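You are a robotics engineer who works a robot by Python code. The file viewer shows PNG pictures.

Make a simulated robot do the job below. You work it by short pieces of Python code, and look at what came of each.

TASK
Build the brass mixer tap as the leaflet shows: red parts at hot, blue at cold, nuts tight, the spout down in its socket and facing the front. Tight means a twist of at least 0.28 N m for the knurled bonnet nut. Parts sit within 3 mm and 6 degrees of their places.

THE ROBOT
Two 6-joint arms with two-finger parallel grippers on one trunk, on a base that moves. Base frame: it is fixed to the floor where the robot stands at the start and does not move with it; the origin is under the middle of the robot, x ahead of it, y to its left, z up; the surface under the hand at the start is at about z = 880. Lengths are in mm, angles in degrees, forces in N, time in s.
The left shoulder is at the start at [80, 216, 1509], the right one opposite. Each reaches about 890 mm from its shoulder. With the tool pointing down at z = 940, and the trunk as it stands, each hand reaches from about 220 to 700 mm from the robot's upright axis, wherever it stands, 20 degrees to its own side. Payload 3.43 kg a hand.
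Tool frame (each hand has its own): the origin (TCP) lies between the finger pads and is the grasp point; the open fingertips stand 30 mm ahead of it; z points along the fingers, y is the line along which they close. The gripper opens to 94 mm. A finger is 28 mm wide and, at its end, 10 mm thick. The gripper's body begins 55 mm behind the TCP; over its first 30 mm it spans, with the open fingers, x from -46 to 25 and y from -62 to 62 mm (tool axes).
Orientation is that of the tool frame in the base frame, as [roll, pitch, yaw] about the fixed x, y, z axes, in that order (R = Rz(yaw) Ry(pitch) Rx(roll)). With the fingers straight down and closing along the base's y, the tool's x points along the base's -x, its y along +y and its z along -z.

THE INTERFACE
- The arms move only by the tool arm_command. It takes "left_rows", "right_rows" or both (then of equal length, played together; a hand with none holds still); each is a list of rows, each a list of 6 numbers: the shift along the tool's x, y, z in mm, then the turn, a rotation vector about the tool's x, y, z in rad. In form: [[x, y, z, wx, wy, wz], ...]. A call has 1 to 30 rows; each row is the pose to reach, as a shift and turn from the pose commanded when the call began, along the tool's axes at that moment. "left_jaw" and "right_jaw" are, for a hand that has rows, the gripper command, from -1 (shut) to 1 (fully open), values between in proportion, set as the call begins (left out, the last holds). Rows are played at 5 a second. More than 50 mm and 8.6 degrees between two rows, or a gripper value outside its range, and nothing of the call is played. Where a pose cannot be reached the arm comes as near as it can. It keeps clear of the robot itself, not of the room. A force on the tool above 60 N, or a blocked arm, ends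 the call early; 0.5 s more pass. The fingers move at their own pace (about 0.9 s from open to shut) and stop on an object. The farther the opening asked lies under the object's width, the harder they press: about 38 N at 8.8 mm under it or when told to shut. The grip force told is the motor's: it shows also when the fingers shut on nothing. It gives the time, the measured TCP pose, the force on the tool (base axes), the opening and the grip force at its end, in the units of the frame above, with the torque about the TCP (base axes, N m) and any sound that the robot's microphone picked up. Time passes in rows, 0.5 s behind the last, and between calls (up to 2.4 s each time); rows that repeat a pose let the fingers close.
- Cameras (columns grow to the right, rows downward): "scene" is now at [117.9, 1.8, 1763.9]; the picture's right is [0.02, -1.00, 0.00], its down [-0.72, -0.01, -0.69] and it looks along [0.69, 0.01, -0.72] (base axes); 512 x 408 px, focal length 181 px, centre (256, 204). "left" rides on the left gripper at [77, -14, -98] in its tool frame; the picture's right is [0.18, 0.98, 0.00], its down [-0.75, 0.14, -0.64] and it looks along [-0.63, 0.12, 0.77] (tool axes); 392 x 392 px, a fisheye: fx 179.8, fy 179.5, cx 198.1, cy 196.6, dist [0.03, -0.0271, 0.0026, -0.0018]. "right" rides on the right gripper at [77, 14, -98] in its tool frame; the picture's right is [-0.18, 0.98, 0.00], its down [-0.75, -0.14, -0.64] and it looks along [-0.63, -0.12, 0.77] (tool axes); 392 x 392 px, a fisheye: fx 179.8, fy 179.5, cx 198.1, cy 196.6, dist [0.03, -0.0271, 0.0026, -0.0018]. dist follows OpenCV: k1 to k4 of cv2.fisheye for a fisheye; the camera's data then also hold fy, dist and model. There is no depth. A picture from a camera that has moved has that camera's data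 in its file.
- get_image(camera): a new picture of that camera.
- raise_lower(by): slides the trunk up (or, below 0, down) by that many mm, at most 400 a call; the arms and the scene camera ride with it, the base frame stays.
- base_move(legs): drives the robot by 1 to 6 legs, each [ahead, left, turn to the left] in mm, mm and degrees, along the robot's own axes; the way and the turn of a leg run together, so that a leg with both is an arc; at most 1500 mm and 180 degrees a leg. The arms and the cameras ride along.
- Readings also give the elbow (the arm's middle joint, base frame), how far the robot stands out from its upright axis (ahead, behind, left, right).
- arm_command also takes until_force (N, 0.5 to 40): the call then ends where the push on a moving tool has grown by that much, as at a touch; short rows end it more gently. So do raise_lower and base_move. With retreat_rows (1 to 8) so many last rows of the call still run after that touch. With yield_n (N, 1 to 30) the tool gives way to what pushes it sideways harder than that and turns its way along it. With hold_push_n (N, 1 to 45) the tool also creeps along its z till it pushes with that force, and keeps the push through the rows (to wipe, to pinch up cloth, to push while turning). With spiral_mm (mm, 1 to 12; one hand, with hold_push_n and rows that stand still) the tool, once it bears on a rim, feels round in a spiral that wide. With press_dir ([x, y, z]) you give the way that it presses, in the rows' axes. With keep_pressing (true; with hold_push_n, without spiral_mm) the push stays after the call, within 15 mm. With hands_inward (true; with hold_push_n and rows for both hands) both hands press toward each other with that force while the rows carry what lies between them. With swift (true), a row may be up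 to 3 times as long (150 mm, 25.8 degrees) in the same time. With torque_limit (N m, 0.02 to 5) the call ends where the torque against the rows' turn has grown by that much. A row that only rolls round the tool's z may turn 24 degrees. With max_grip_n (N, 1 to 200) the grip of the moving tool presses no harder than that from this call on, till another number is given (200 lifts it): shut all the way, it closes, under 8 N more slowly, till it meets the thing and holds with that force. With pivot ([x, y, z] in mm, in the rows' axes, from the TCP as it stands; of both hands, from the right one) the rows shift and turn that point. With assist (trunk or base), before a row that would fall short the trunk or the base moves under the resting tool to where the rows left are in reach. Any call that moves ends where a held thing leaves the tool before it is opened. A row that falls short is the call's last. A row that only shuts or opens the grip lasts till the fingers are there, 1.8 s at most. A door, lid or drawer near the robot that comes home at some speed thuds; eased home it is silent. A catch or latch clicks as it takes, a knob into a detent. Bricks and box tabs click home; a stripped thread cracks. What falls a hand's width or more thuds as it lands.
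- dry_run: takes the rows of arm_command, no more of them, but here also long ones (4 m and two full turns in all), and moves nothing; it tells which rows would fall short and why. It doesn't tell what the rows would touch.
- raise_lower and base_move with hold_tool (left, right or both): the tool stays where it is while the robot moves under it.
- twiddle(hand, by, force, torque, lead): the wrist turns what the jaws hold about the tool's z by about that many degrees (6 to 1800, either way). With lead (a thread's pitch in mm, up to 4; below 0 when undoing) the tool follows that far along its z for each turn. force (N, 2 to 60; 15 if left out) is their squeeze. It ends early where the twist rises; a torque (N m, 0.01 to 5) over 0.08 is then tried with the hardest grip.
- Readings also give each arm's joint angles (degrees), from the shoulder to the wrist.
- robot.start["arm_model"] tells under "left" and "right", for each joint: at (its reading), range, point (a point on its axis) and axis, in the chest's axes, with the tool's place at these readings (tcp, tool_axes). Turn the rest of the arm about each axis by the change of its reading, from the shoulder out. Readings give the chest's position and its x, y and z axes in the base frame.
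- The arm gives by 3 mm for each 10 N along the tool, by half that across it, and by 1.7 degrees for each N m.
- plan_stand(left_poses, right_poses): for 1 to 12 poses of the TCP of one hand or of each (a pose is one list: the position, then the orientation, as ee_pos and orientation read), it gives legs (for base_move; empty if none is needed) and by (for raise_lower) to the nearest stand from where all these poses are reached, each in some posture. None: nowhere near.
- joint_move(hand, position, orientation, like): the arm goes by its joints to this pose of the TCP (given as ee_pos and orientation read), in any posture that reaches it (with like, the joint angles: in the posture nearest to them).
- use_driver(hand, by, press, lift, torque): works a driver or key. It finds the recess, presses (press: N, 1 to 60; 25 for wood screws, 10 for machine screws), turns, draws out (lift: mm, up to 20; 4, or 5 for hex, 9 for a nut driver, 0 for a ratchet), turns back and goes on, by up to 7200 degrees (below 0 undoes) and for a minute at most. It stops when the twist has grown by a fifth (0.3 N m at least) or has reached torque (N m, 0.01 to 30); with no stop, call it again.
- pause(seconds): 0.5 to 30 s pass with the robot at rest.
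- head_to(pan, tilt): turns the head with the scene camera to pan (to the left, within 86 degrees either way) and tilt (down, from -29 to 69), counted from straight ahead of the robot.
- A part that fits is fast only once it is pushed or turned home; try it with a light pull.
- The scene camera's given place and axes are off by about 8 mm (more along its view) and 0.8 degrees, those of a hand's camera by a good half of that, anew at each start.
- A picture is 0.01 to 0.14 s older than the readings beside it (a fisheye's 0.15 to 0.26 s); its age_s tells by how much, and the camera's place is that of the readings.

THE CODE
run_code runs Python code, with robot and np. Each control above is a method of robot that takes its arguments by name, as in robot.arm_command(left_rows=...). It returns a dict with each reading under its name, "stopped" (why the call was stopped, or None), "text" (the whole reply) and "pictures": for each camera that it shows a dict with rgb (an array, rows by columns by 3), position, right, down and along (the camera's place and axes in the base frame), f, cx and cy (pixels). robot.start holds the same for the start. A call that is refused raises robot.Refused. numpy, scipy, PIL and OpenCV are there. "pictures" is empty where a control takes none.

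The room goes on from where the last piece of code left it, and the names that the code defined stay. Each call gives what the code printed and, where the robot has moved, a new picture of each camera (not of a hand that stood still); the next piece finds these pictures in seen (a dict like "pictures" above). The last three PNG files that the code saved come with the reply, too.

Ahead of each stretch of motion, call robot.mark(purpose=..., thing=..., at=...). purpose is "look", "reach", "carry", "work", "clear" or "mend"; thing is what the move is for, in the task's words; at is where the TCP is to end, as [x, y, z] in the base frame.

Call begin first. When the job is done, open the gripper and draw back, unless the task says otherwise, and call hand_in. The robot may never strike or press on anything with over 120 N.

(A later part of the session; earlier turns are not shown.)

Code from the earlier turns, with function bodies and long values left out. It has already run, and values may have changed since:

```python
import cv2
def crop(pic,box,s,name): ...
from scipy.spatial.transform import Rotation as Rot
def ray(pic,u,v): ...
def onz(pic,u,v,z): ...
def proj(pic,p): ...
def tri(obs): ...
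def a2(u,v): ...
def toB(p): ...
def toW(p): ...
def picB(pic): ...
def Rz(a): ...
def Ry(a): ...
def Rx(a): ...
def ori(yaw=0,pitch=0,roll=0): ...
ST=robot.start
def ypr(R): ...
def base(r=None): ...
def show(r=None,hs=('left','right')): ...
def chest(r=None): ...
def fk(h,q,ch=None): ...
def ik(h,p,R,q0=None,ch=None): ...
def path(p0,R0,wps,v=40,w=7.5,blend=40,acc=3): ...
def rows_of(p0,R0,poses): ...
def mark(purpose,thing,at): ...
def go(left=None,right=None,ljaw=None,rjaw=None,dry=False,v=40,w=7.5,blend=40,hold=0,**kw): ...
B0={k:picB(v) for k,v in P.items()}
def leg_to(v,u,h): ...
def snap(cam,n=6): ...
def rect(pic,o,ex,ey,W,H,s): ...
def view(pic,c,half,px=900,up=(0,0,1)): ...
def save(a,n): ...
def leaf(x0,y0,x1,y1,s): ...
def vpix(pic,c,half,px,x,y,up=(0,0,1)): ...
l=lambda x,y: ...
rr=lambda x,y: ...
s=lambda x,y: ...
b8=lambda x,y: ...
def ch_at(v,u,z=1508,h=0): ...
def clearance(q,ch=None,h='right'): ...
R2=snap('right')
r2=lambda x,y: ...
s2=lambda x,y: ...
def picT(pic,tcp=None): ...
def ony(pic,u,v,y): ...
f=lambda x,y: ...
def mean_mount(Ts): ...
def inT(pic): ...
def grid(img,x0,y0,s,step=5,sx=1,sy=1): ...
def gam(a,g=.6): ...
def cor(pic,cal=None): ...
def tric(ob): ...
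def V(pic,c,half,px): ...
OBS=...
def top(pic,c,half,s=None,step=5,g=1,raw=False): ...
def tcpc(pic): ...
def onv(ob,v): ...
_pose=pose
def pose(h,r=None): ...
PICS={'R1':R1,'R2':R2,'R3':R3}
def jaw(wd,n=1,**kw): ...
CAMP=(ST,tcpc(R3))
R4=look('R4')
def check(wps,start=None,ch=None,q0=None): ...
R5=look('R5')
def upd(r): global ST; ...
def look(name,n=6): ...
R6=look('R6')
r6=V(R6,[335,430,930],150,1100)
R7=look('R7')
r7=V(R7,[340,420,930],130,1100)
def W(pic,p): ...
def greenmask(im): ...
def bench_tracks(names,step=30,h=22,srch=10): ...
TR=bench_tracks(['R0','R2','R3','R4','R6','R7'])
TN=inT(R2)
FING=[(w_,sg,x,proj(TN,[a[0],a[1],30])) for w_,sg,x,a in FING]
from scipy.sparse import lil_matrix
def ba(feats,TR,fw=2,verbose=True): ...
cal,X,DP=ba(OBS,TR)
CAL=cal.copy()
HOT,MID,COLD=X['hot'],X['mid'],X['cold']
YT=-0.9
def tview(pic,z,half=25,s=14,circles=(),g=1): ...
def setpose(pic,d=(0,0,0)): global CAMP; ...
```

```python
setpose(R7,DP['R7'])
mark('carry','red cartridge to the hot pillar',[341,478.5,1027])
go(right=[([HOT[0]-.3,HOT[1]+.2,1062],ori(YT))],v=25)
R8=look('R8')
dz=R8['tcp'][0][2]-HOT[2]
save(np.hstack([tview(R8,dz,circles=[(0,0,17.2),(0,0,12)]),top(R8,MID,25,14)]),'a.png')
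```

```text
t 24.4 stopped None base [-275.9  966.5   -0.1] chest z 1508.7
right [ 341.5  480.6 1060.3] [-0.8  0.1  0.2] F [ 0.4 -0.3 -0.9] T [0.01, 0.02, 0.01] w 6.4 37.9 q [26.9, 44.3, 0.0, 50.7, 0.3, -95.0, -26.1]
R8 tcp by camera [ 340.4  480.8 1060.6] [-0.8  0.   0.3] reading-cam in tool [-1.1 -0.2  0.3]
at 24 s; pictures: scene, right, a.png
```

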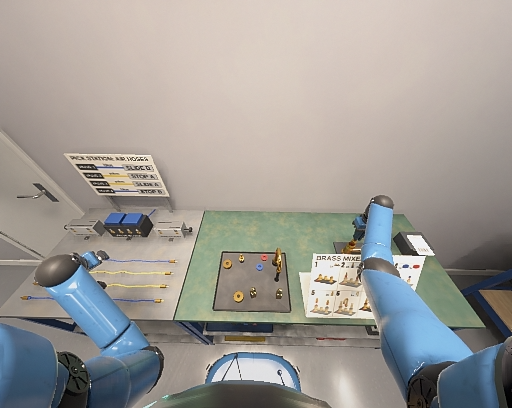

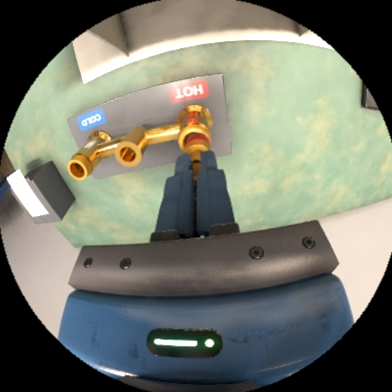

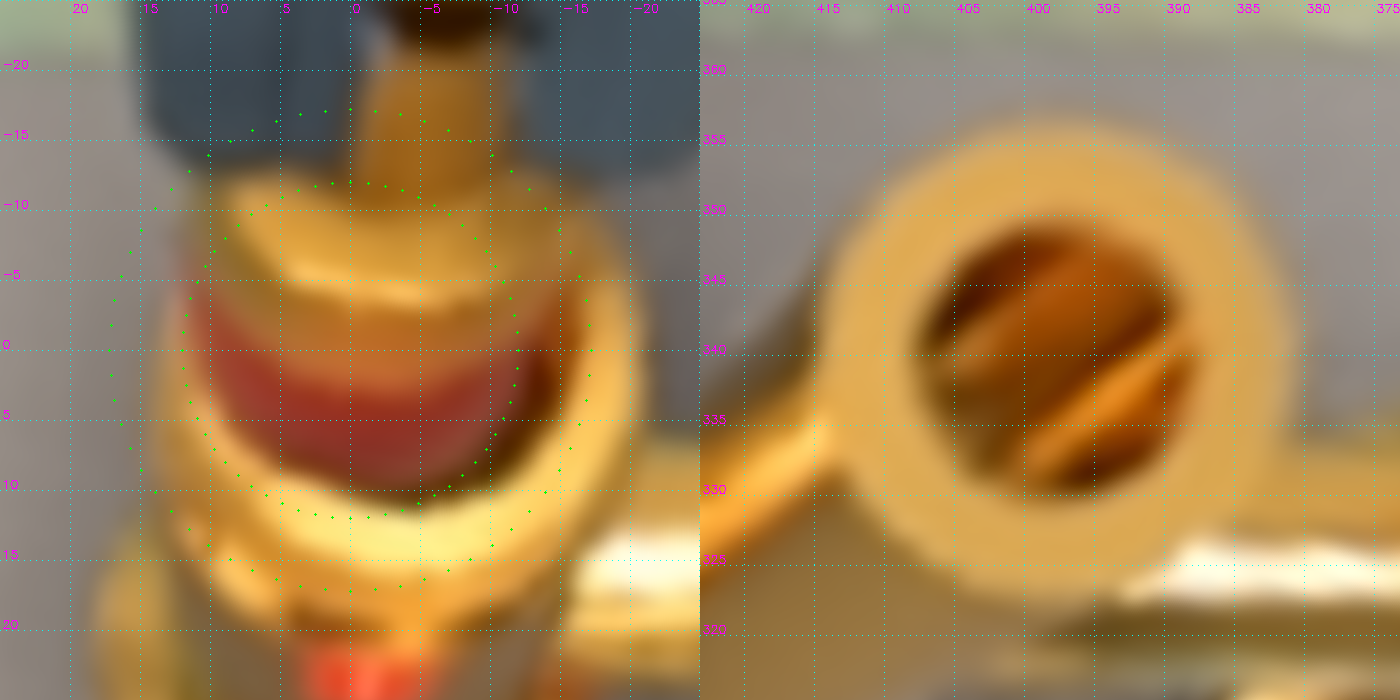

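```python
def rel(d,n=2,turn=(0,0,0),hold=0,**kw):
    row=np.r_[d,np.radians(turn)].astype(float)
    rows=[list(map(float,row*(k+1)/n)) for k in range(n)]; rows+=[rows[-1]]*hold
    r=upd(robot.arm_command(right_rows=rows,**kw)); show(r,['right']); extra(r); return r
STD=set(k for k in robot.start)
def extra(r):
    for ln in r['text'].splitlines():
        if ln.split(':')[0] not in STD: print('   >>',ln)
rel([-0.6,-3.3,1.5],2)
R9=look('R9')
save(np.hstack([tview(R9,dz-1.5,circles=[(0,0,17.2),(0,0,12)]),top(R9,MID,25,14)]),'a.png')
```

```text
t 25.0 stopped None base [-275.9  966.5   -0.1] chest z 1508.7
right [ 341.3  475.9 1057.5] [-0.8  0.1  0.3] F [-0.1 -0.   0.2] T [0.01, 0.04, -0.01] w 6.4 38.1 q [27.2, 45.0, 0.0, 49.1, 0.3, -94.1, -26.5]
   >> right joints allow a turn about the tool's z of: [190.0, -140.0]
R9 tcp by camera [ 342.   474.6 1058.2] [-0.8  0.   0.2] reading-cam in tool [0.7 1.3 0.8]
at 25 s; pictures: scene, right, a.png
```

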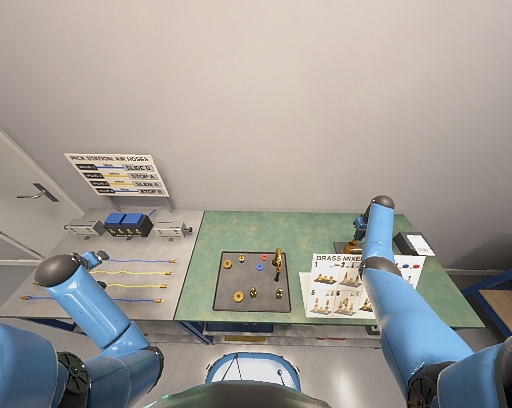

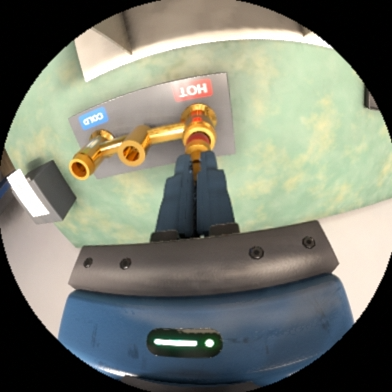

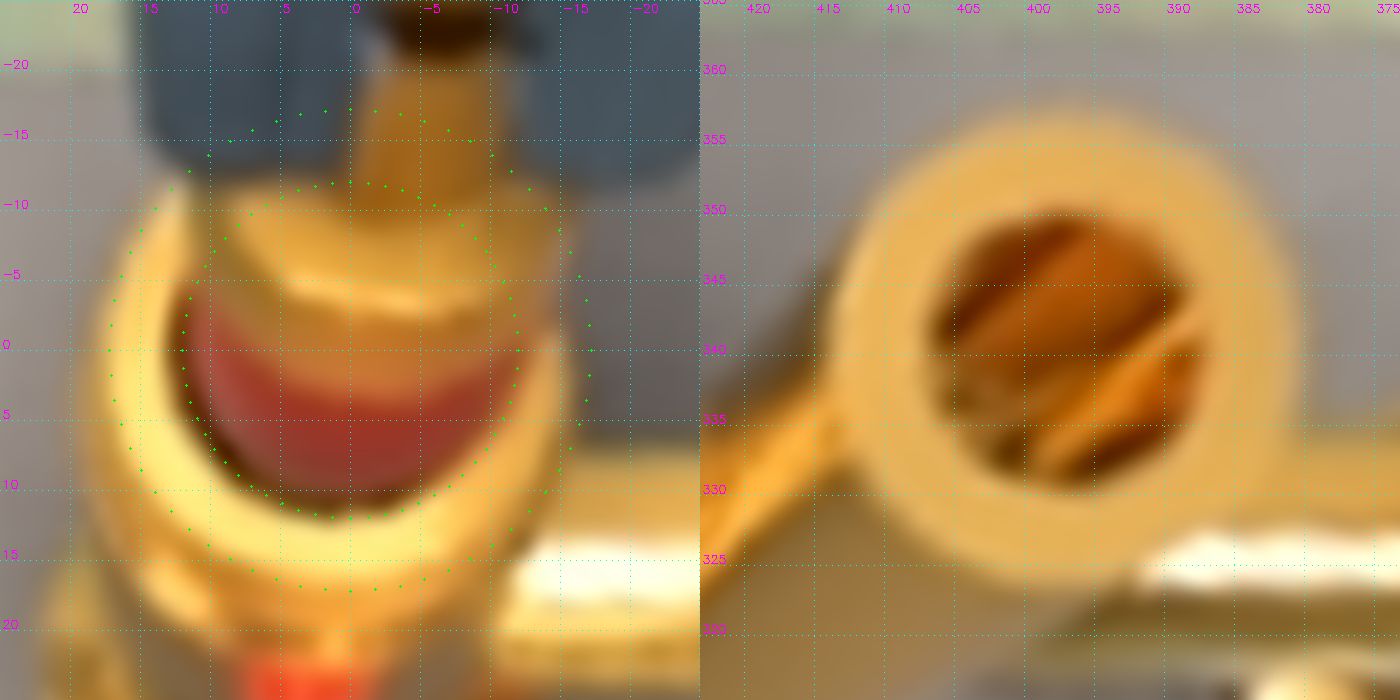

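```python
def down(dx,dy,dist,step=4,first=1.,**kw):
    zs=np.r_[first,np.arange(first+step,dist,step),dist]
    r=upd(robot.arm_command(right_rows=[[float(dx),float(dy),float(z),0,0,0] for z in zs],**kw)); show(r,['right']); extra(r); return r
down(0,1.2,40,until_force=7)
R10=look('R10')
save(np.hstack([view(cor(R10),HOT,35,700),tview(R10,R10['tcp'][0][2]-HOT[2],circles=[(0,0,17.2),(0,0,12)])]),'a.png')
```

```text
t 27.9 stopped stopped in row 11 (right hand): the force on the tool changed by as much as was asked; the commanded pose now lies on the row's line, as far along as the tool got base [-275.8  966.4   -0.1] chest z 1508.9
right [ 342.9  478.5 1026.3] [-0.8  0.1  0.4] F [-0.6  1.7 -0.2] T [0.08, 0.03, 0.03] w 6.4 38.3 q [27.1, 46.1, 0.0, 41.0, 0.4, -87.2, -26.4]
   >> right joints allow a turn about the tool's z of: [190.0, -140.0]
   >> stopped in row 11 (right hand): the force on the tool changed by as much as was asked; the commanded pose now lies on the row's line, as far along as the tool got
R10 tcp by camera [ 341.5  477.3 1026.5] [-0.8  0.2  0.5] reading-cam in tool [-1.4  1.2  0.2]
at 28 s; pictures: scene, right, a.png
```

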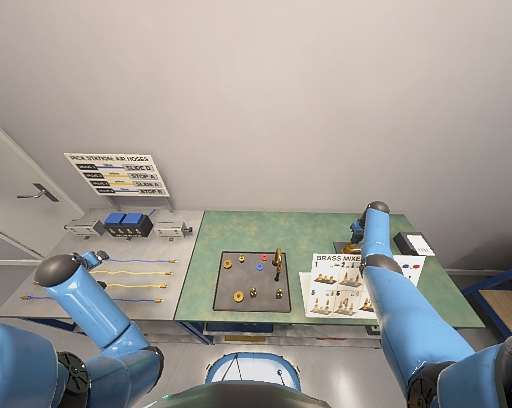

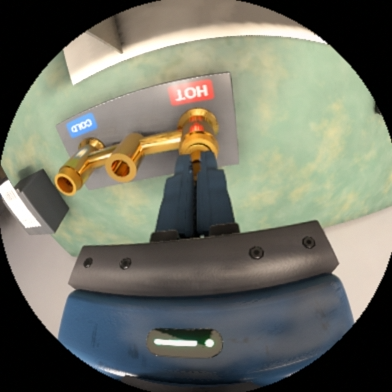

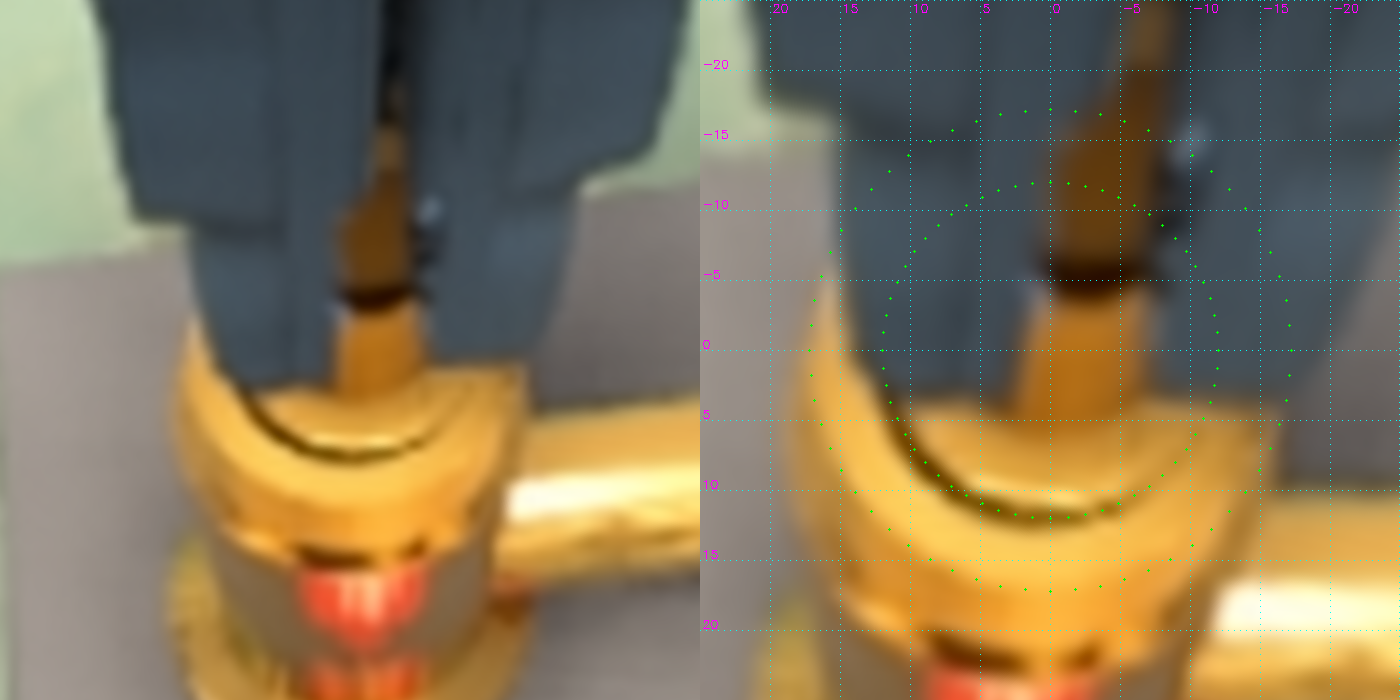

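```python
mark('clear','red cartridge',[342,478,1075])
jaw(22)
mark('reach','blue cartridge',[283,1031.5,966])
wp=[([342,478,1078],ori(YT)),([348,915,1070],ori(8)),([283,1031.5,1030],ori(15)),([283,1031.5,995],ori(15))]
check(wp)
go(right=wp,rjaw=30,v=45,blend=30,hold=1)
R11=look('R11')
save(np.hstack([view(cor(R11),[283,1031.5,925],35,700),top(R11,[283,1031.5,953],17.5,20)]),'a.png')
```

```text
t 29.0 stopped None base [-275.8  966.4   -0.1] chest z 1508.5
right [ 342.7  476.2 1024.3] [-0.8  0.1  0.4] F [-0.1  0.1 -0.3] T [0.01, 0.01, 0.0] w 22.7 0.1 q [27.1, 46.2, 0.0, 40.7, 0.4, -86.9, -26.4]
rows 19 min clearance 43.8 at end 150.2 ik err 0.0 wrist min -107.0 elbow min 44.0 roll -26.0 15.0
t 33.3 stopped None base [-275.9  966.5   -0.1] chest z 1507.2
right [ 284.2 1029.7  994.2] [14.8  0.  -0.1] F [-0.9  0.7 -0.5] T [0.02, 0.01, 0.03] w 30.4 0.1 q [-30.3, 34.3, 0.0, 56.7, -0.1, -91.1, 15.5]
R11 tcp by camera [ 282.9 1029.5  993.9] [14.8 -0.1 -0.1] reading-cam in tool [-1.4 -0.1 -0.3]
at 33 s; pictures: scene, right, a.png
```

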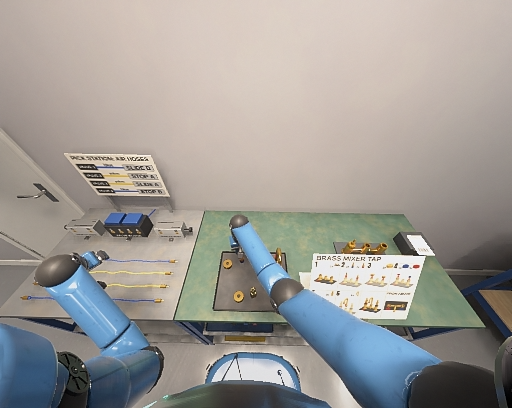

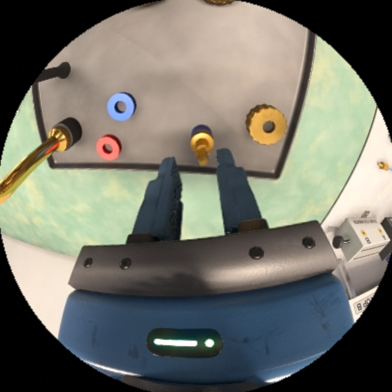

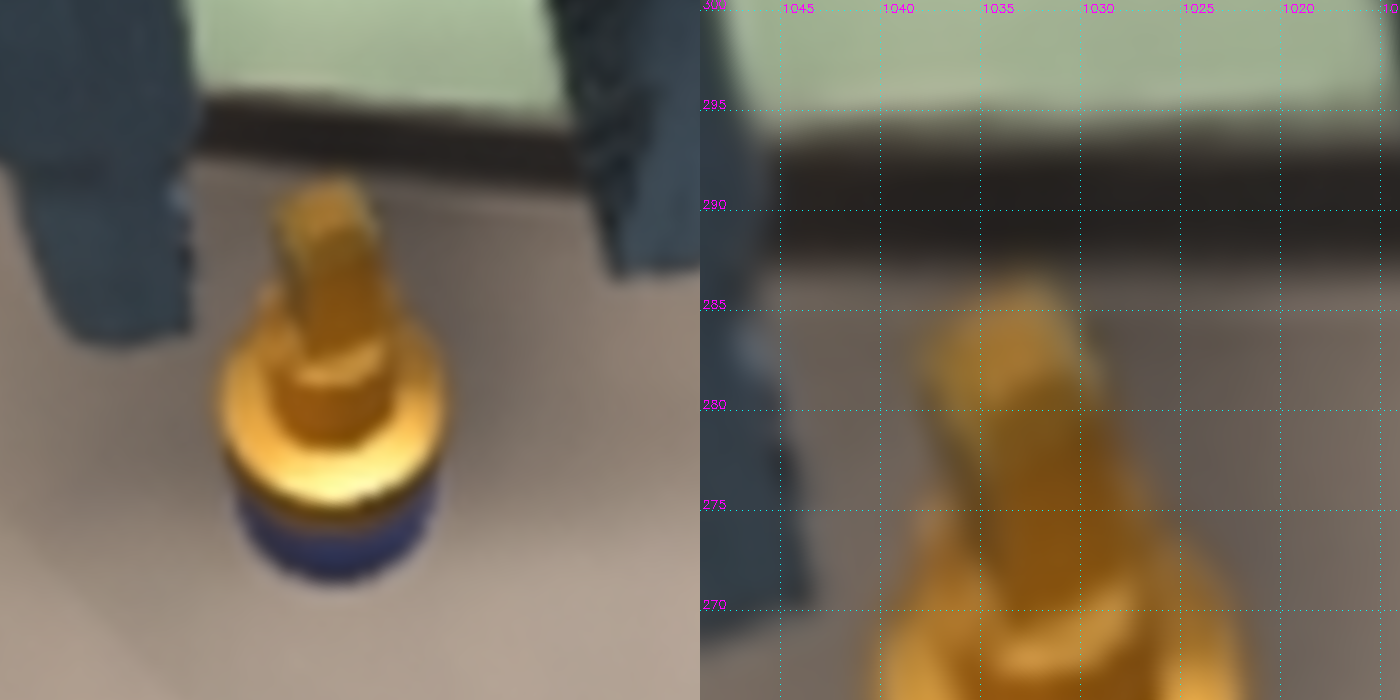

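```python
go(right=[([282.8,1033.3,966],ori(25))],rjaw=22,v=20,hold=1)
R12=look('R12')
save(np.hstack([view(cor(R12),[283,1033,925],35,700),tview(R12,13,12.5,28,[(0,0,4)]),tview(R12,82,circles=[(0,0,11.5)])]),'a.png')
for bu in (800,815,830):
    ch=ch_at(-272,bu)
    q,e=ik('right',COLD+[0,0,16],ori(0),[0,40,0,40,0,-80,0],ch); print(bu,q,round(e,1),clearance(q,ch))
q,e=ik('right',HOT+[0,0,16],ori(0),[0,40,0,40,0,-80,0]); print('hot',q,round(e,1),clearance(q))
```

```text
t 34.4 stopped None base [-275.9  966.5   -0.1] chest z 1507.2
right [ 283.3 1035.4  966.6] [25.  -0.   0.2] F [-0.7 -0.   0.3] T [0.01, 0.01, -0.01] w 22.5 0.0 q [-30.8, 35.7, 0.0, 49.5, 0.2, -85.1, 5.6]
R12 tcp by camera [ 282.7 1034.9  967.9] [25.1  0.1  0.2] reading-cam in tool [-0.7  0.2  1.3]
800 [ 26.7  46.6   0.   33.4  -0.  -80.1 -26.7] 0.0 43.3
815 [ 28.   50.    0.   26.7  -0.  -76.8 -28. ] 0.0 52.8
830 [ 29.2  56.9   0.   12.5  -0.  -69.3 -29.2] 0.8 72.0
hot [ 27.   48.7   0.   29.6  -0.  -78.3 -27. ] 0.0 49.5
at 34 s; pictures: scene, right
```

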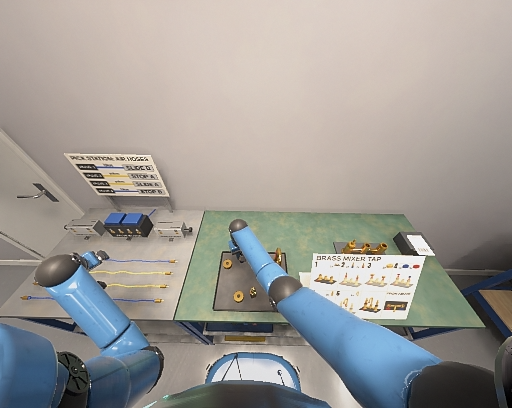

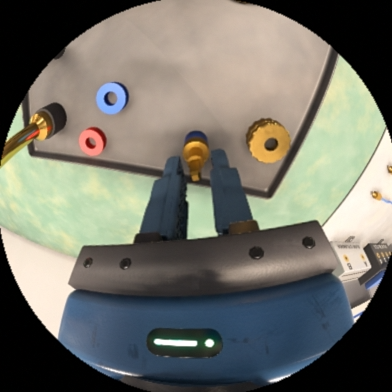

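View /workdir/runs/start0/a.png

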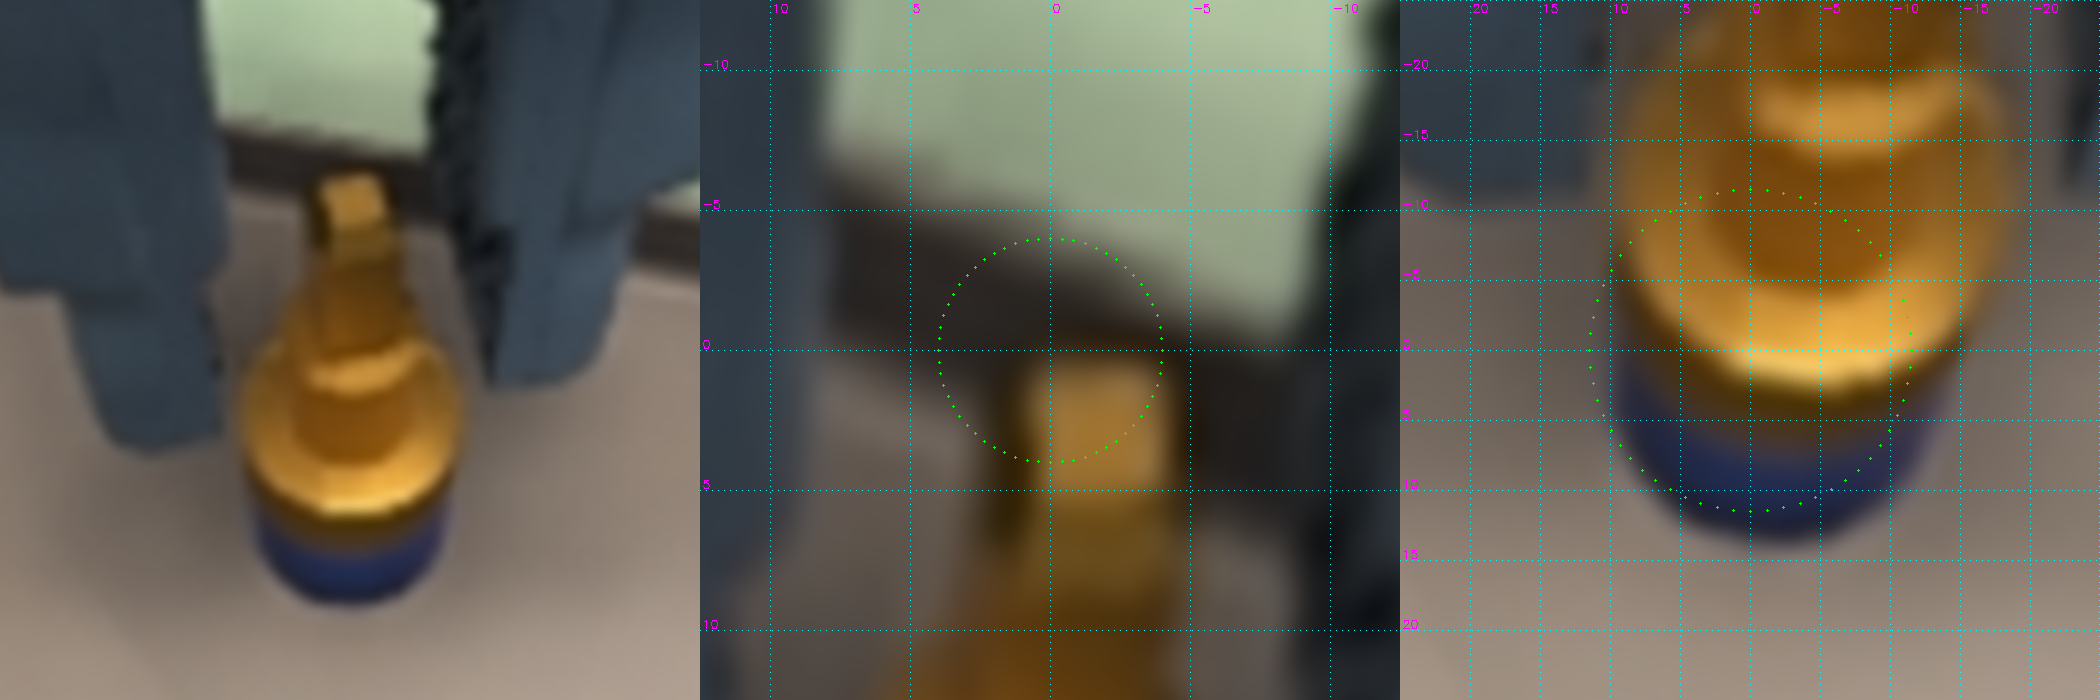

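```python
# track the commanded pose: the arm settles on it, readings are noisy
CMD=[(R12['tcp'][0]+R12['read'][0])/2,ori(25)]
def pose(h,r=None):
    if r is None and h=='right': return CMD[0].copy(),CMD[1].copy()
    return _pose(h,r)
def blend_in(p,R,g):
    CMD[0]=CMD[0]+g*(p-CMD[0]); CMD[1]=CMD[1]@Rot.from_rotvec(g*Rot.from_matrix(CMD[1].T@R).as_rotvec()).as_matrix()
def arm(rows,wd=None,g=0.,**kw):
    if wd is not None: kw['right_jaw']=float(np.clip(wd/47-1,-1,1))
    rows=[list(map(float,x)) for x in rows]
    r=upd(robot.arm_command(right_rows=rows,**kw)); last=np.array(rows[-1]); p,R=_pose('right')
    if r['stopped'] or any(k in kw for k in('hold_push_n','yield_n','torque_limit')): blend_in(p,R,1.)
    else:
        CMD[0]=CMD[0]+CMD[1]@last[:3]; CMD[1]=CMD[1]@Rot.from_rotvec(last[3:]).as_matrix()
        blend_in(p,R,g)
    show(r,['right']); extra(r); print('   cmd',CMD[0],ypr(CMD[1]),'read-cmd',p-CMD[0]); return r
def mv(wps,wd=None,v=45,w=7.5,blend=30,hold=1,g=.1,**kw):
    rows=rows_of(*CMD,path(*CMD,wps,v,w,blend)); return arm(rows+[rows[-1]]*hold,wd,g,**kw)
def rel(d,n=1,turn=(0,0,0),hold=0,wd=None,g=.25,**kw):
    row=np.r_[d,np.radians(turn)].astype(float); rows=[row*(k+1)/n for k in range(n)]
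    return arm(rows+[rows[-1]]*hold,wd,g,**kw)
def jaw(wd,n=1,g=.2,**kw): return arm([[0]*6]*n,wd,g,**kw)
def down(dx,dy,dist,step=4,first=1.,**kw):
    zs=np.r_[first,np.arange(first+step,dist,step),dist]; p0,R0=pose('right')
    r=arm([[dx,dy,z,0,0,0] for z in zs],**kw)
    if r['stopped']: CMD[0]=p0+R0@np.array([dx,dy,(R0.T@(CMD[0]-p0))[2]]); CMD[1]=R0
    return r
def drive(v,u,h=0):
    c0,C0=chest(); loc=(C0.T@(CMD[0]-c0),C0.T@CMD[1])
    r=upd(robot.base_move(legs=[leg_to(v,u,h)])); c1,C1=chest()
    CMD[0]=c1+C1@loc[0]; CMD[1]=C1@loc[1]; p,R=_pose('right'); print('   read-cmd',p-CMD[0]); blend_in(p,R,.4); show(r,['right']); extra(r); return r
STD.add("right joints allow a turn about the tool's z of")
rel([1.8,-1.6,1.],wd=0,hold=3)
R13=look('R13')
assert 5<ST['right_grip_width']<8.5
mark('carry','blue cartridge to the cold pillar',[339,317,1026])
wp=[([281,1033,1030],ori(25)),([348,915,1082],ori(10)),([343,530,1082],ori(YT))]
check(wp)
mv(wp,hold=0)
b=base(); drive(b[0],b[1]-168,b[2])
R14=look('R14')
save(view(cor(R14),[340,400,950],130,1000),'a.png')
save(np.hstack([top(R14,COLD,25,14),tview(R14,82,circles=[(0,0,11.5)])]),'b.png')
```

```text
t 35.3 stopped None base [-275.9  966.5   -0.1] chest z 1508.3
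right [ 282.  1032.5  965.4] [25.  -0.   0.2] F [-0.3  0.1 -0.2] T [-0.01, -0.0, -0.04] w 6.3 37.9 q [-30.7, 35.3, 0.0, 49.8, 0.2, -84.9, 5.5]
   >> left_mean force: [-0.07, 0.08, 0.36]
   >> right_mean force: [-0.09, 0.23, -0.14]
   cmd [ 282.1 1032.9  966.1] [25.  -0.   0.1] read-cmd [-0.  -0.3 -0.7]
R13 tcp by camera [ 282.3 1033.8  964.9] [25.1  0.   0.2] reading-cam in tool [ 0.8 -1.  -0.5]
rows 18 min clearance 47.3 at end 65.1 ik err 0.0 wrist min -108.0 elbow min 53.0 roll -21.0 6.0
t 39.1 stopped None base [-275.9  966.5   -0.1] chest z 1508.3
right [ 345.6  527.8 1083.7] [-0.8  0.1 -0.2] F [ 0.8  0.7 -1.9] T [0.01, 0.01, -0.01] w 6.3 38.0 q [22.3, 40.5, 0.0, 61.8, -0.1, -102.2, -21.5]
   cmd [ 343.3  529.8 1082.2] [-0.9  0.  -0. ] read-cmd [ 2.4 -2.   1.5]
   read-cmd [ 1.4 -0.2  1.1]
t 41.5 stopped stopped in leg 1: the held thing left the tool; the commanded pose is now the measured one base [-277.   861.7   -0.2] chest z 1508.3
right [ 335.7  429.6 1088.7] [-0.9  0.4  0.5] F [-1.2  0.4 -0.1] T [-0.05, -0.07, 0.0] w 0.0 26.6 q [22.7, 40.8, 0.0, 61.4, 0.9, -102.4, -21.7]
   >> heard: thud
   >> stopped in leg 1: the held thing left the tool; the commanded pose is now the measured one
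R14 tcp by camera [ 336.4  417.9 1083.5] [-1.   0.2  1.1] reading-cam in tool [ 0.8 11.8 -5. ]
at 42 s; pictures: scene, right, left, a.png, b.png
```

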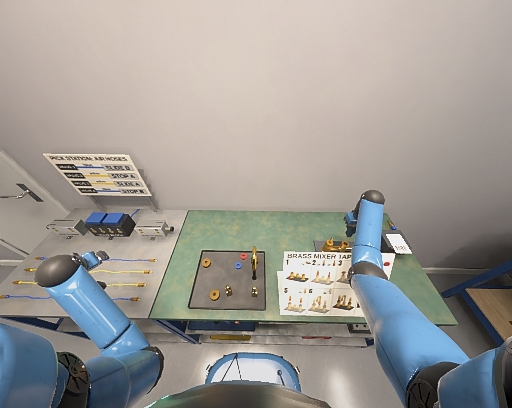

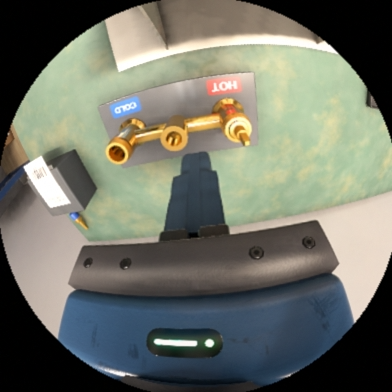

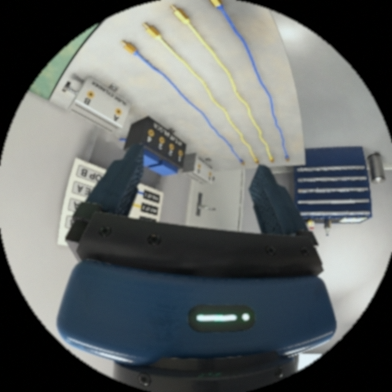

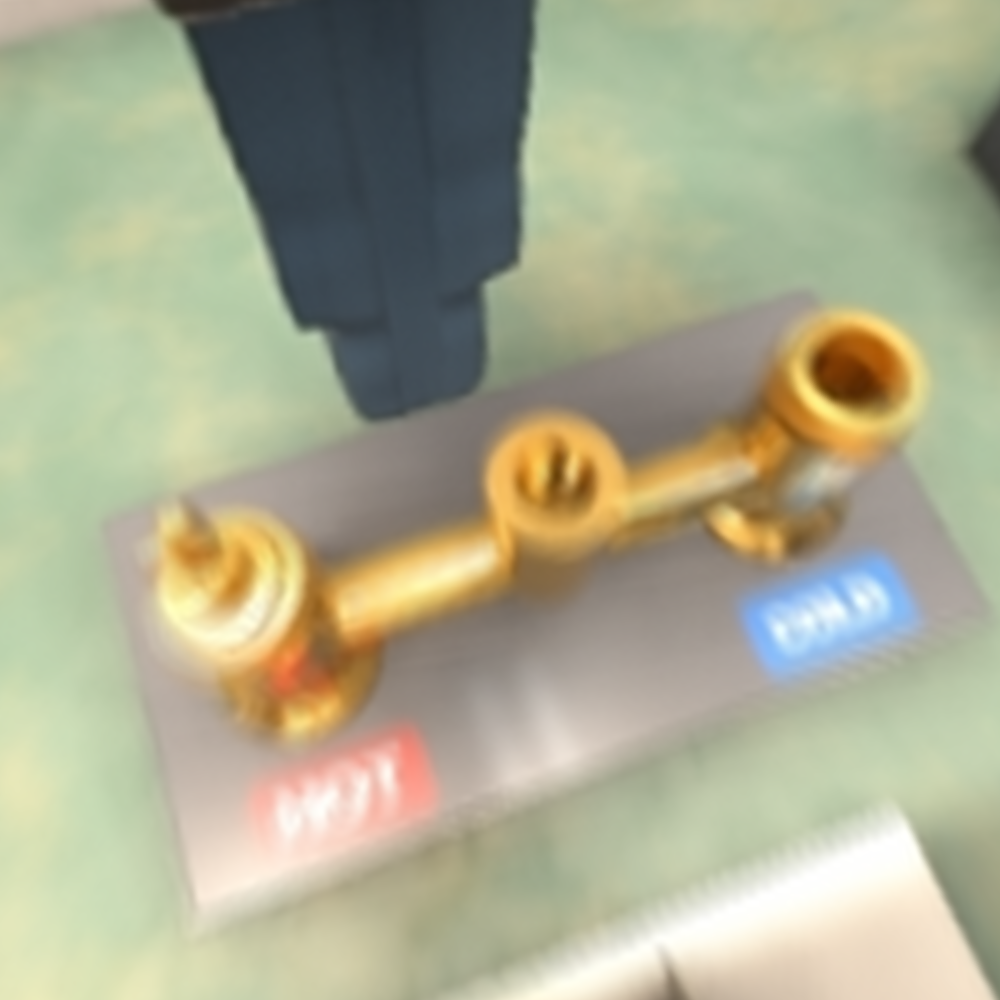

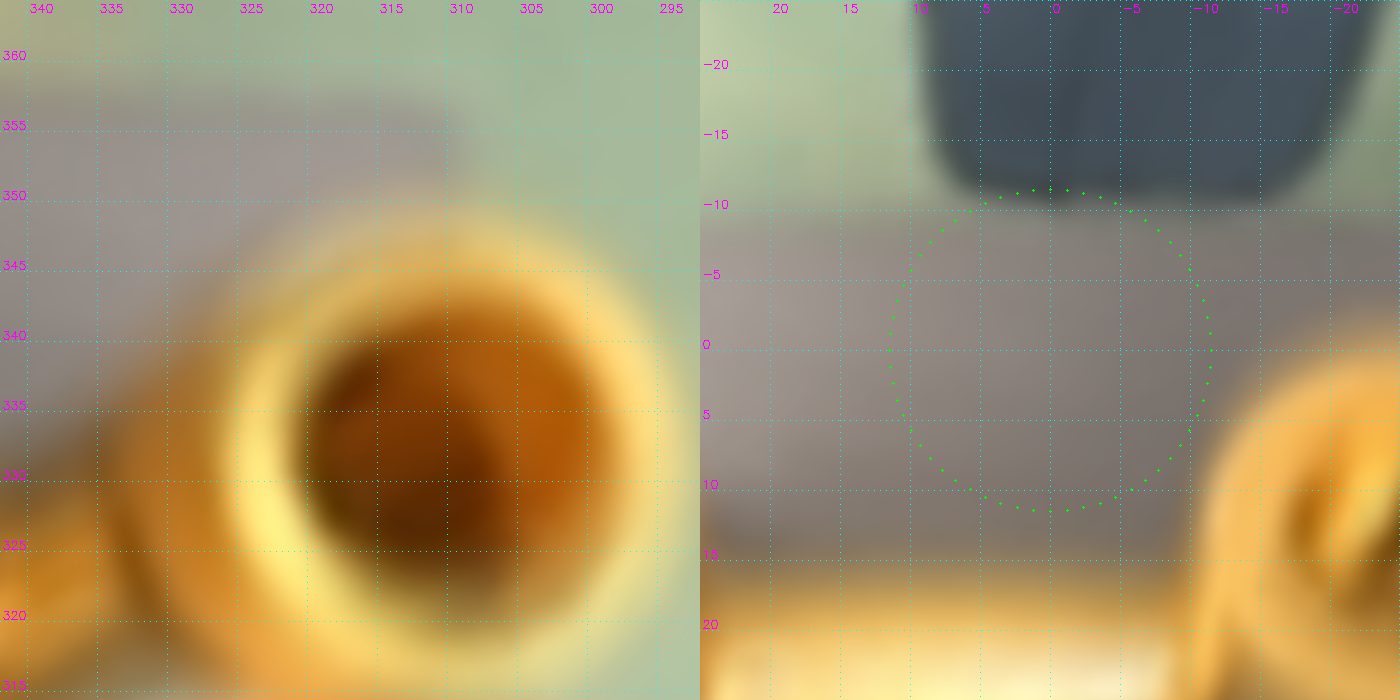

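```python
robot.mark(purpose='mend',thing='blue cartridge',at=list(map(float,ST['right_ee_pos'])))
r=upd(robot.pause(seconds=0.5)); show(r,['right']); extra(r)
R15=look('R15'); S15=snap('scene')
crop(S15,(290,190,480,340),7,'a.png')
save(view(cor(R15),[450,130,880],260,1100),'b.png')
save(view(cor(R15),[340,400,950],130,1000),'c.png')
```

```text
t 42.2 stopped None base [-280.9  861.7   -0.1] chest z 1508.9
right [ 339.3  422.8 1085.9] [-0.8  0.3  0.9] F [-0.5  0.2  0.3] T [-0.03, -0.03, -0.02] w 0.0 26.8 q [22.7, 40.8, 0.0, 61.4, 0.9, -102.4, -21.7]
   >> left_mean force: [0.2, 0.09, 0.25]
   >> right_mean force: [-0.09, 0.0, -0.06]
R15 tcp by camera [ 340.  420. 1084.] [-1.   0.1  1. ] reading-cam in tool [ 0.7  2.8 -1.9]
at 43 s; pictures: scene, right, left, a.png, b.png, c.png
```

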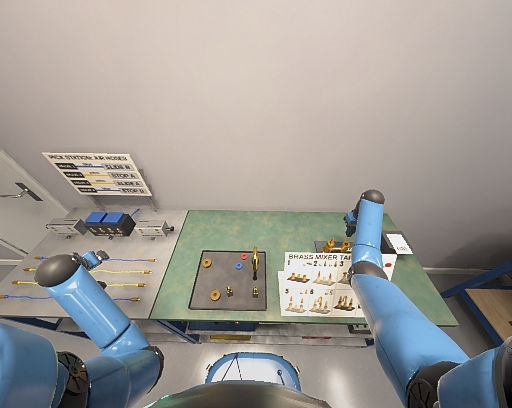

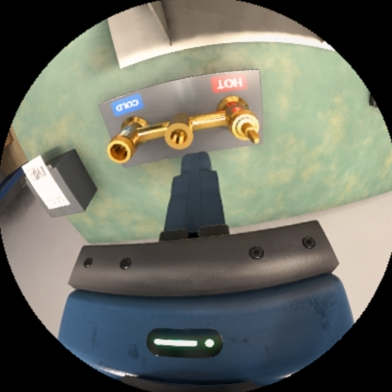

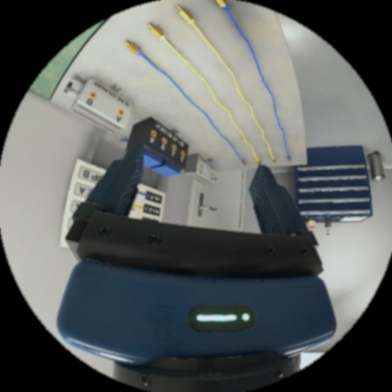

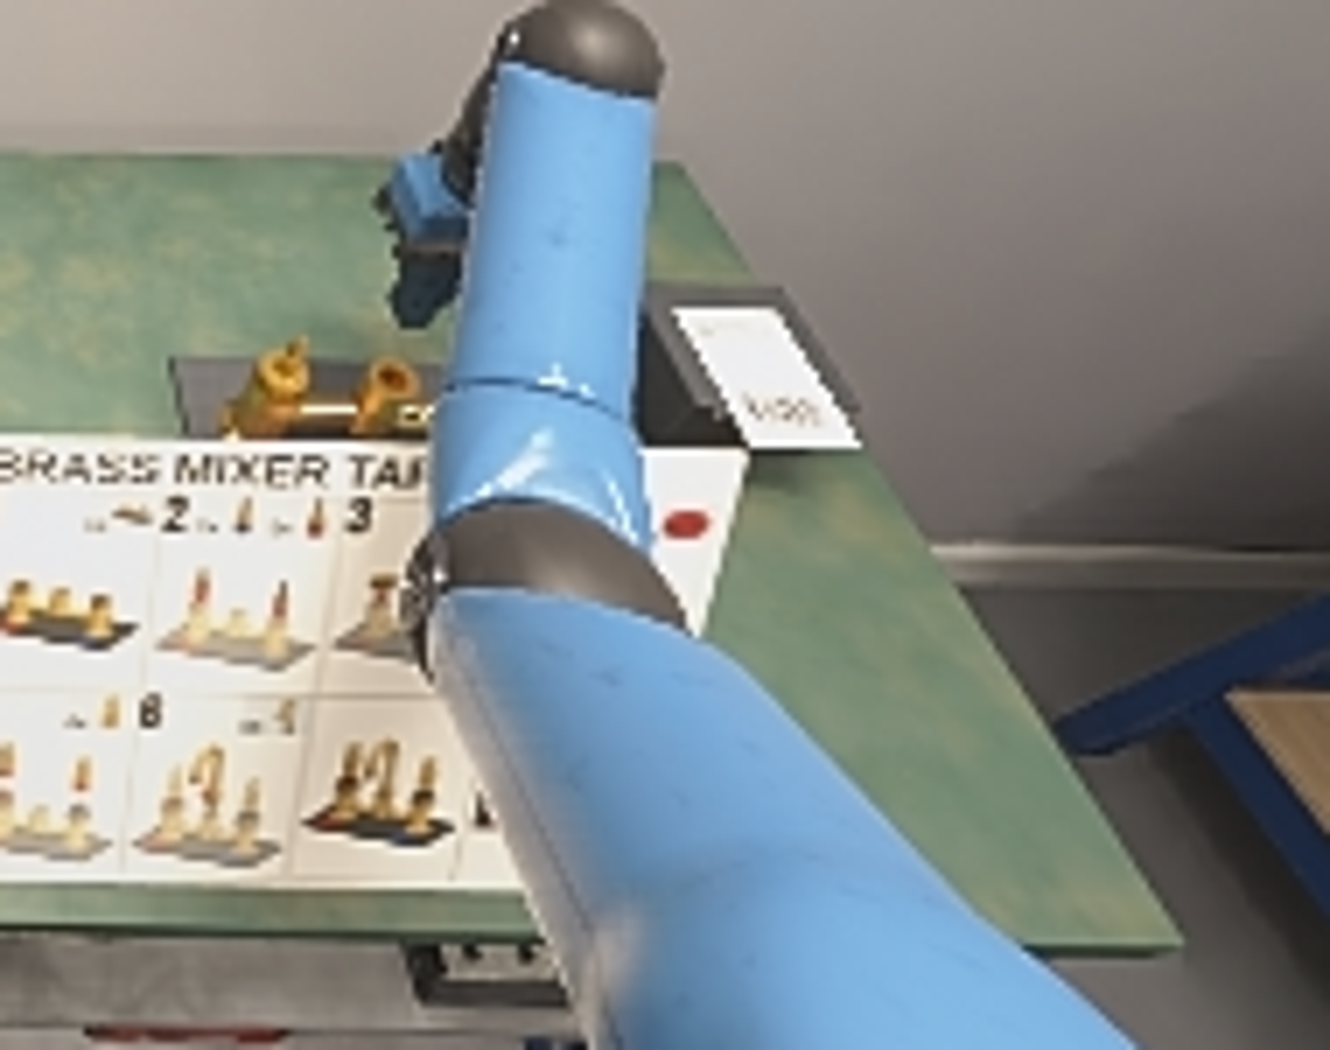

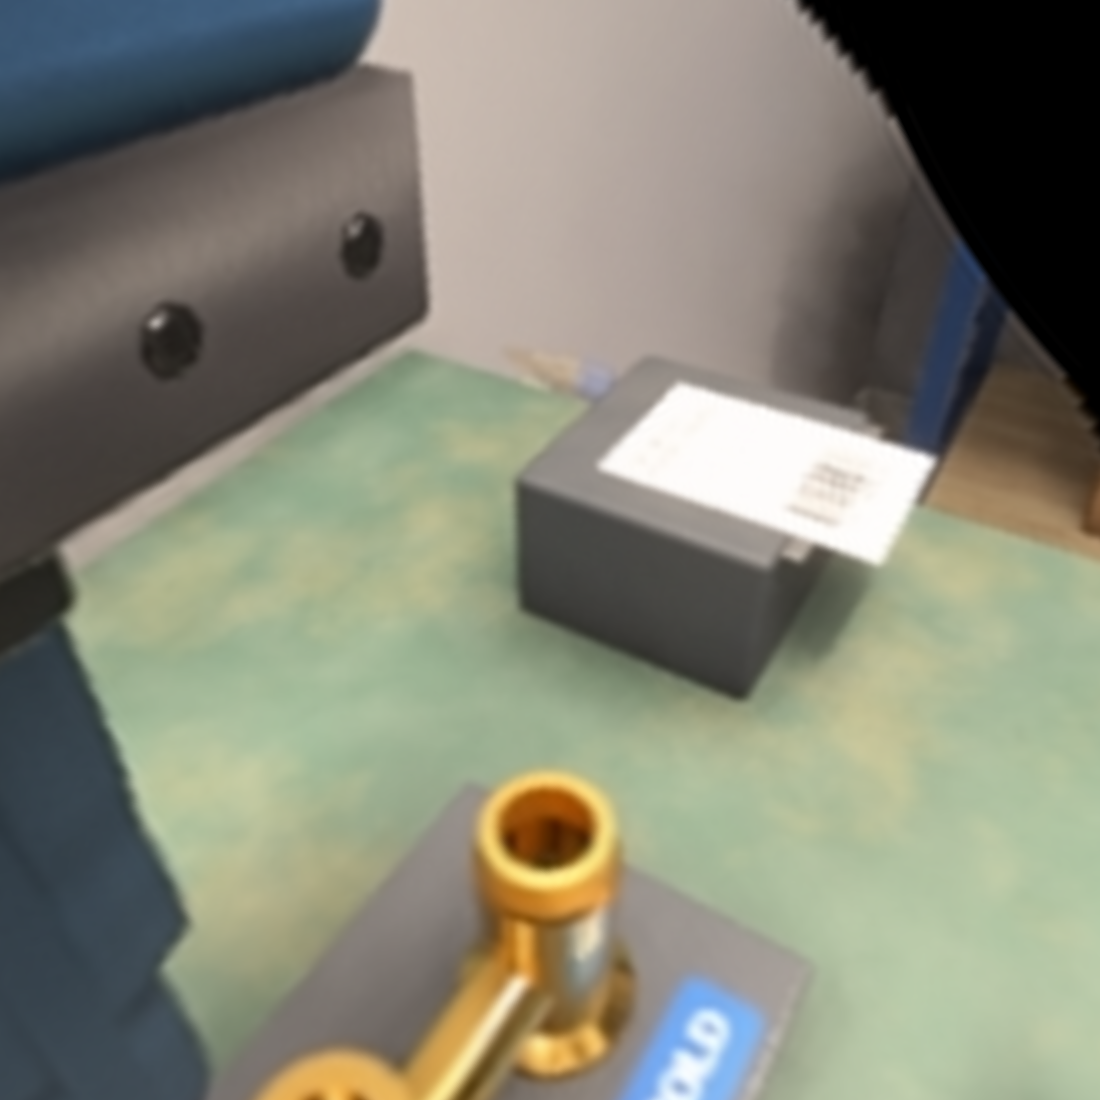

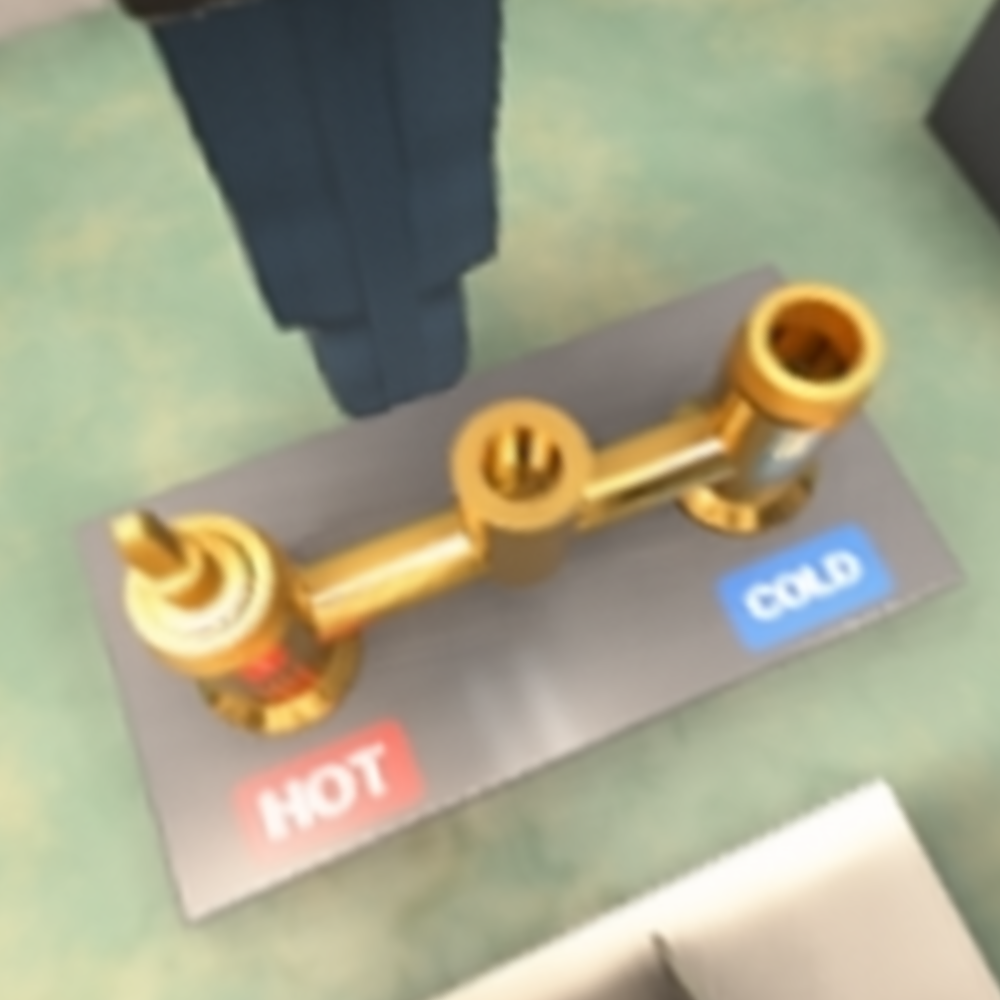

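```python
r=upd(robot.head_to(pan=-45,tilt=52)); extra(r)
S16=snap('scene',3)
crop(S16,(0,0,512,408),3,'a.png')
print(onz(cor(R15),*V(R15,[450,130,880],260,1100)(570,372)[1:],891),onz(cor(R14),78,219,891))
```

```text
>> heard: thud
[516.6  -2.8 891. ] [508.8  57.3 891. ]
at 45 s; pictures: scene, a.png
```

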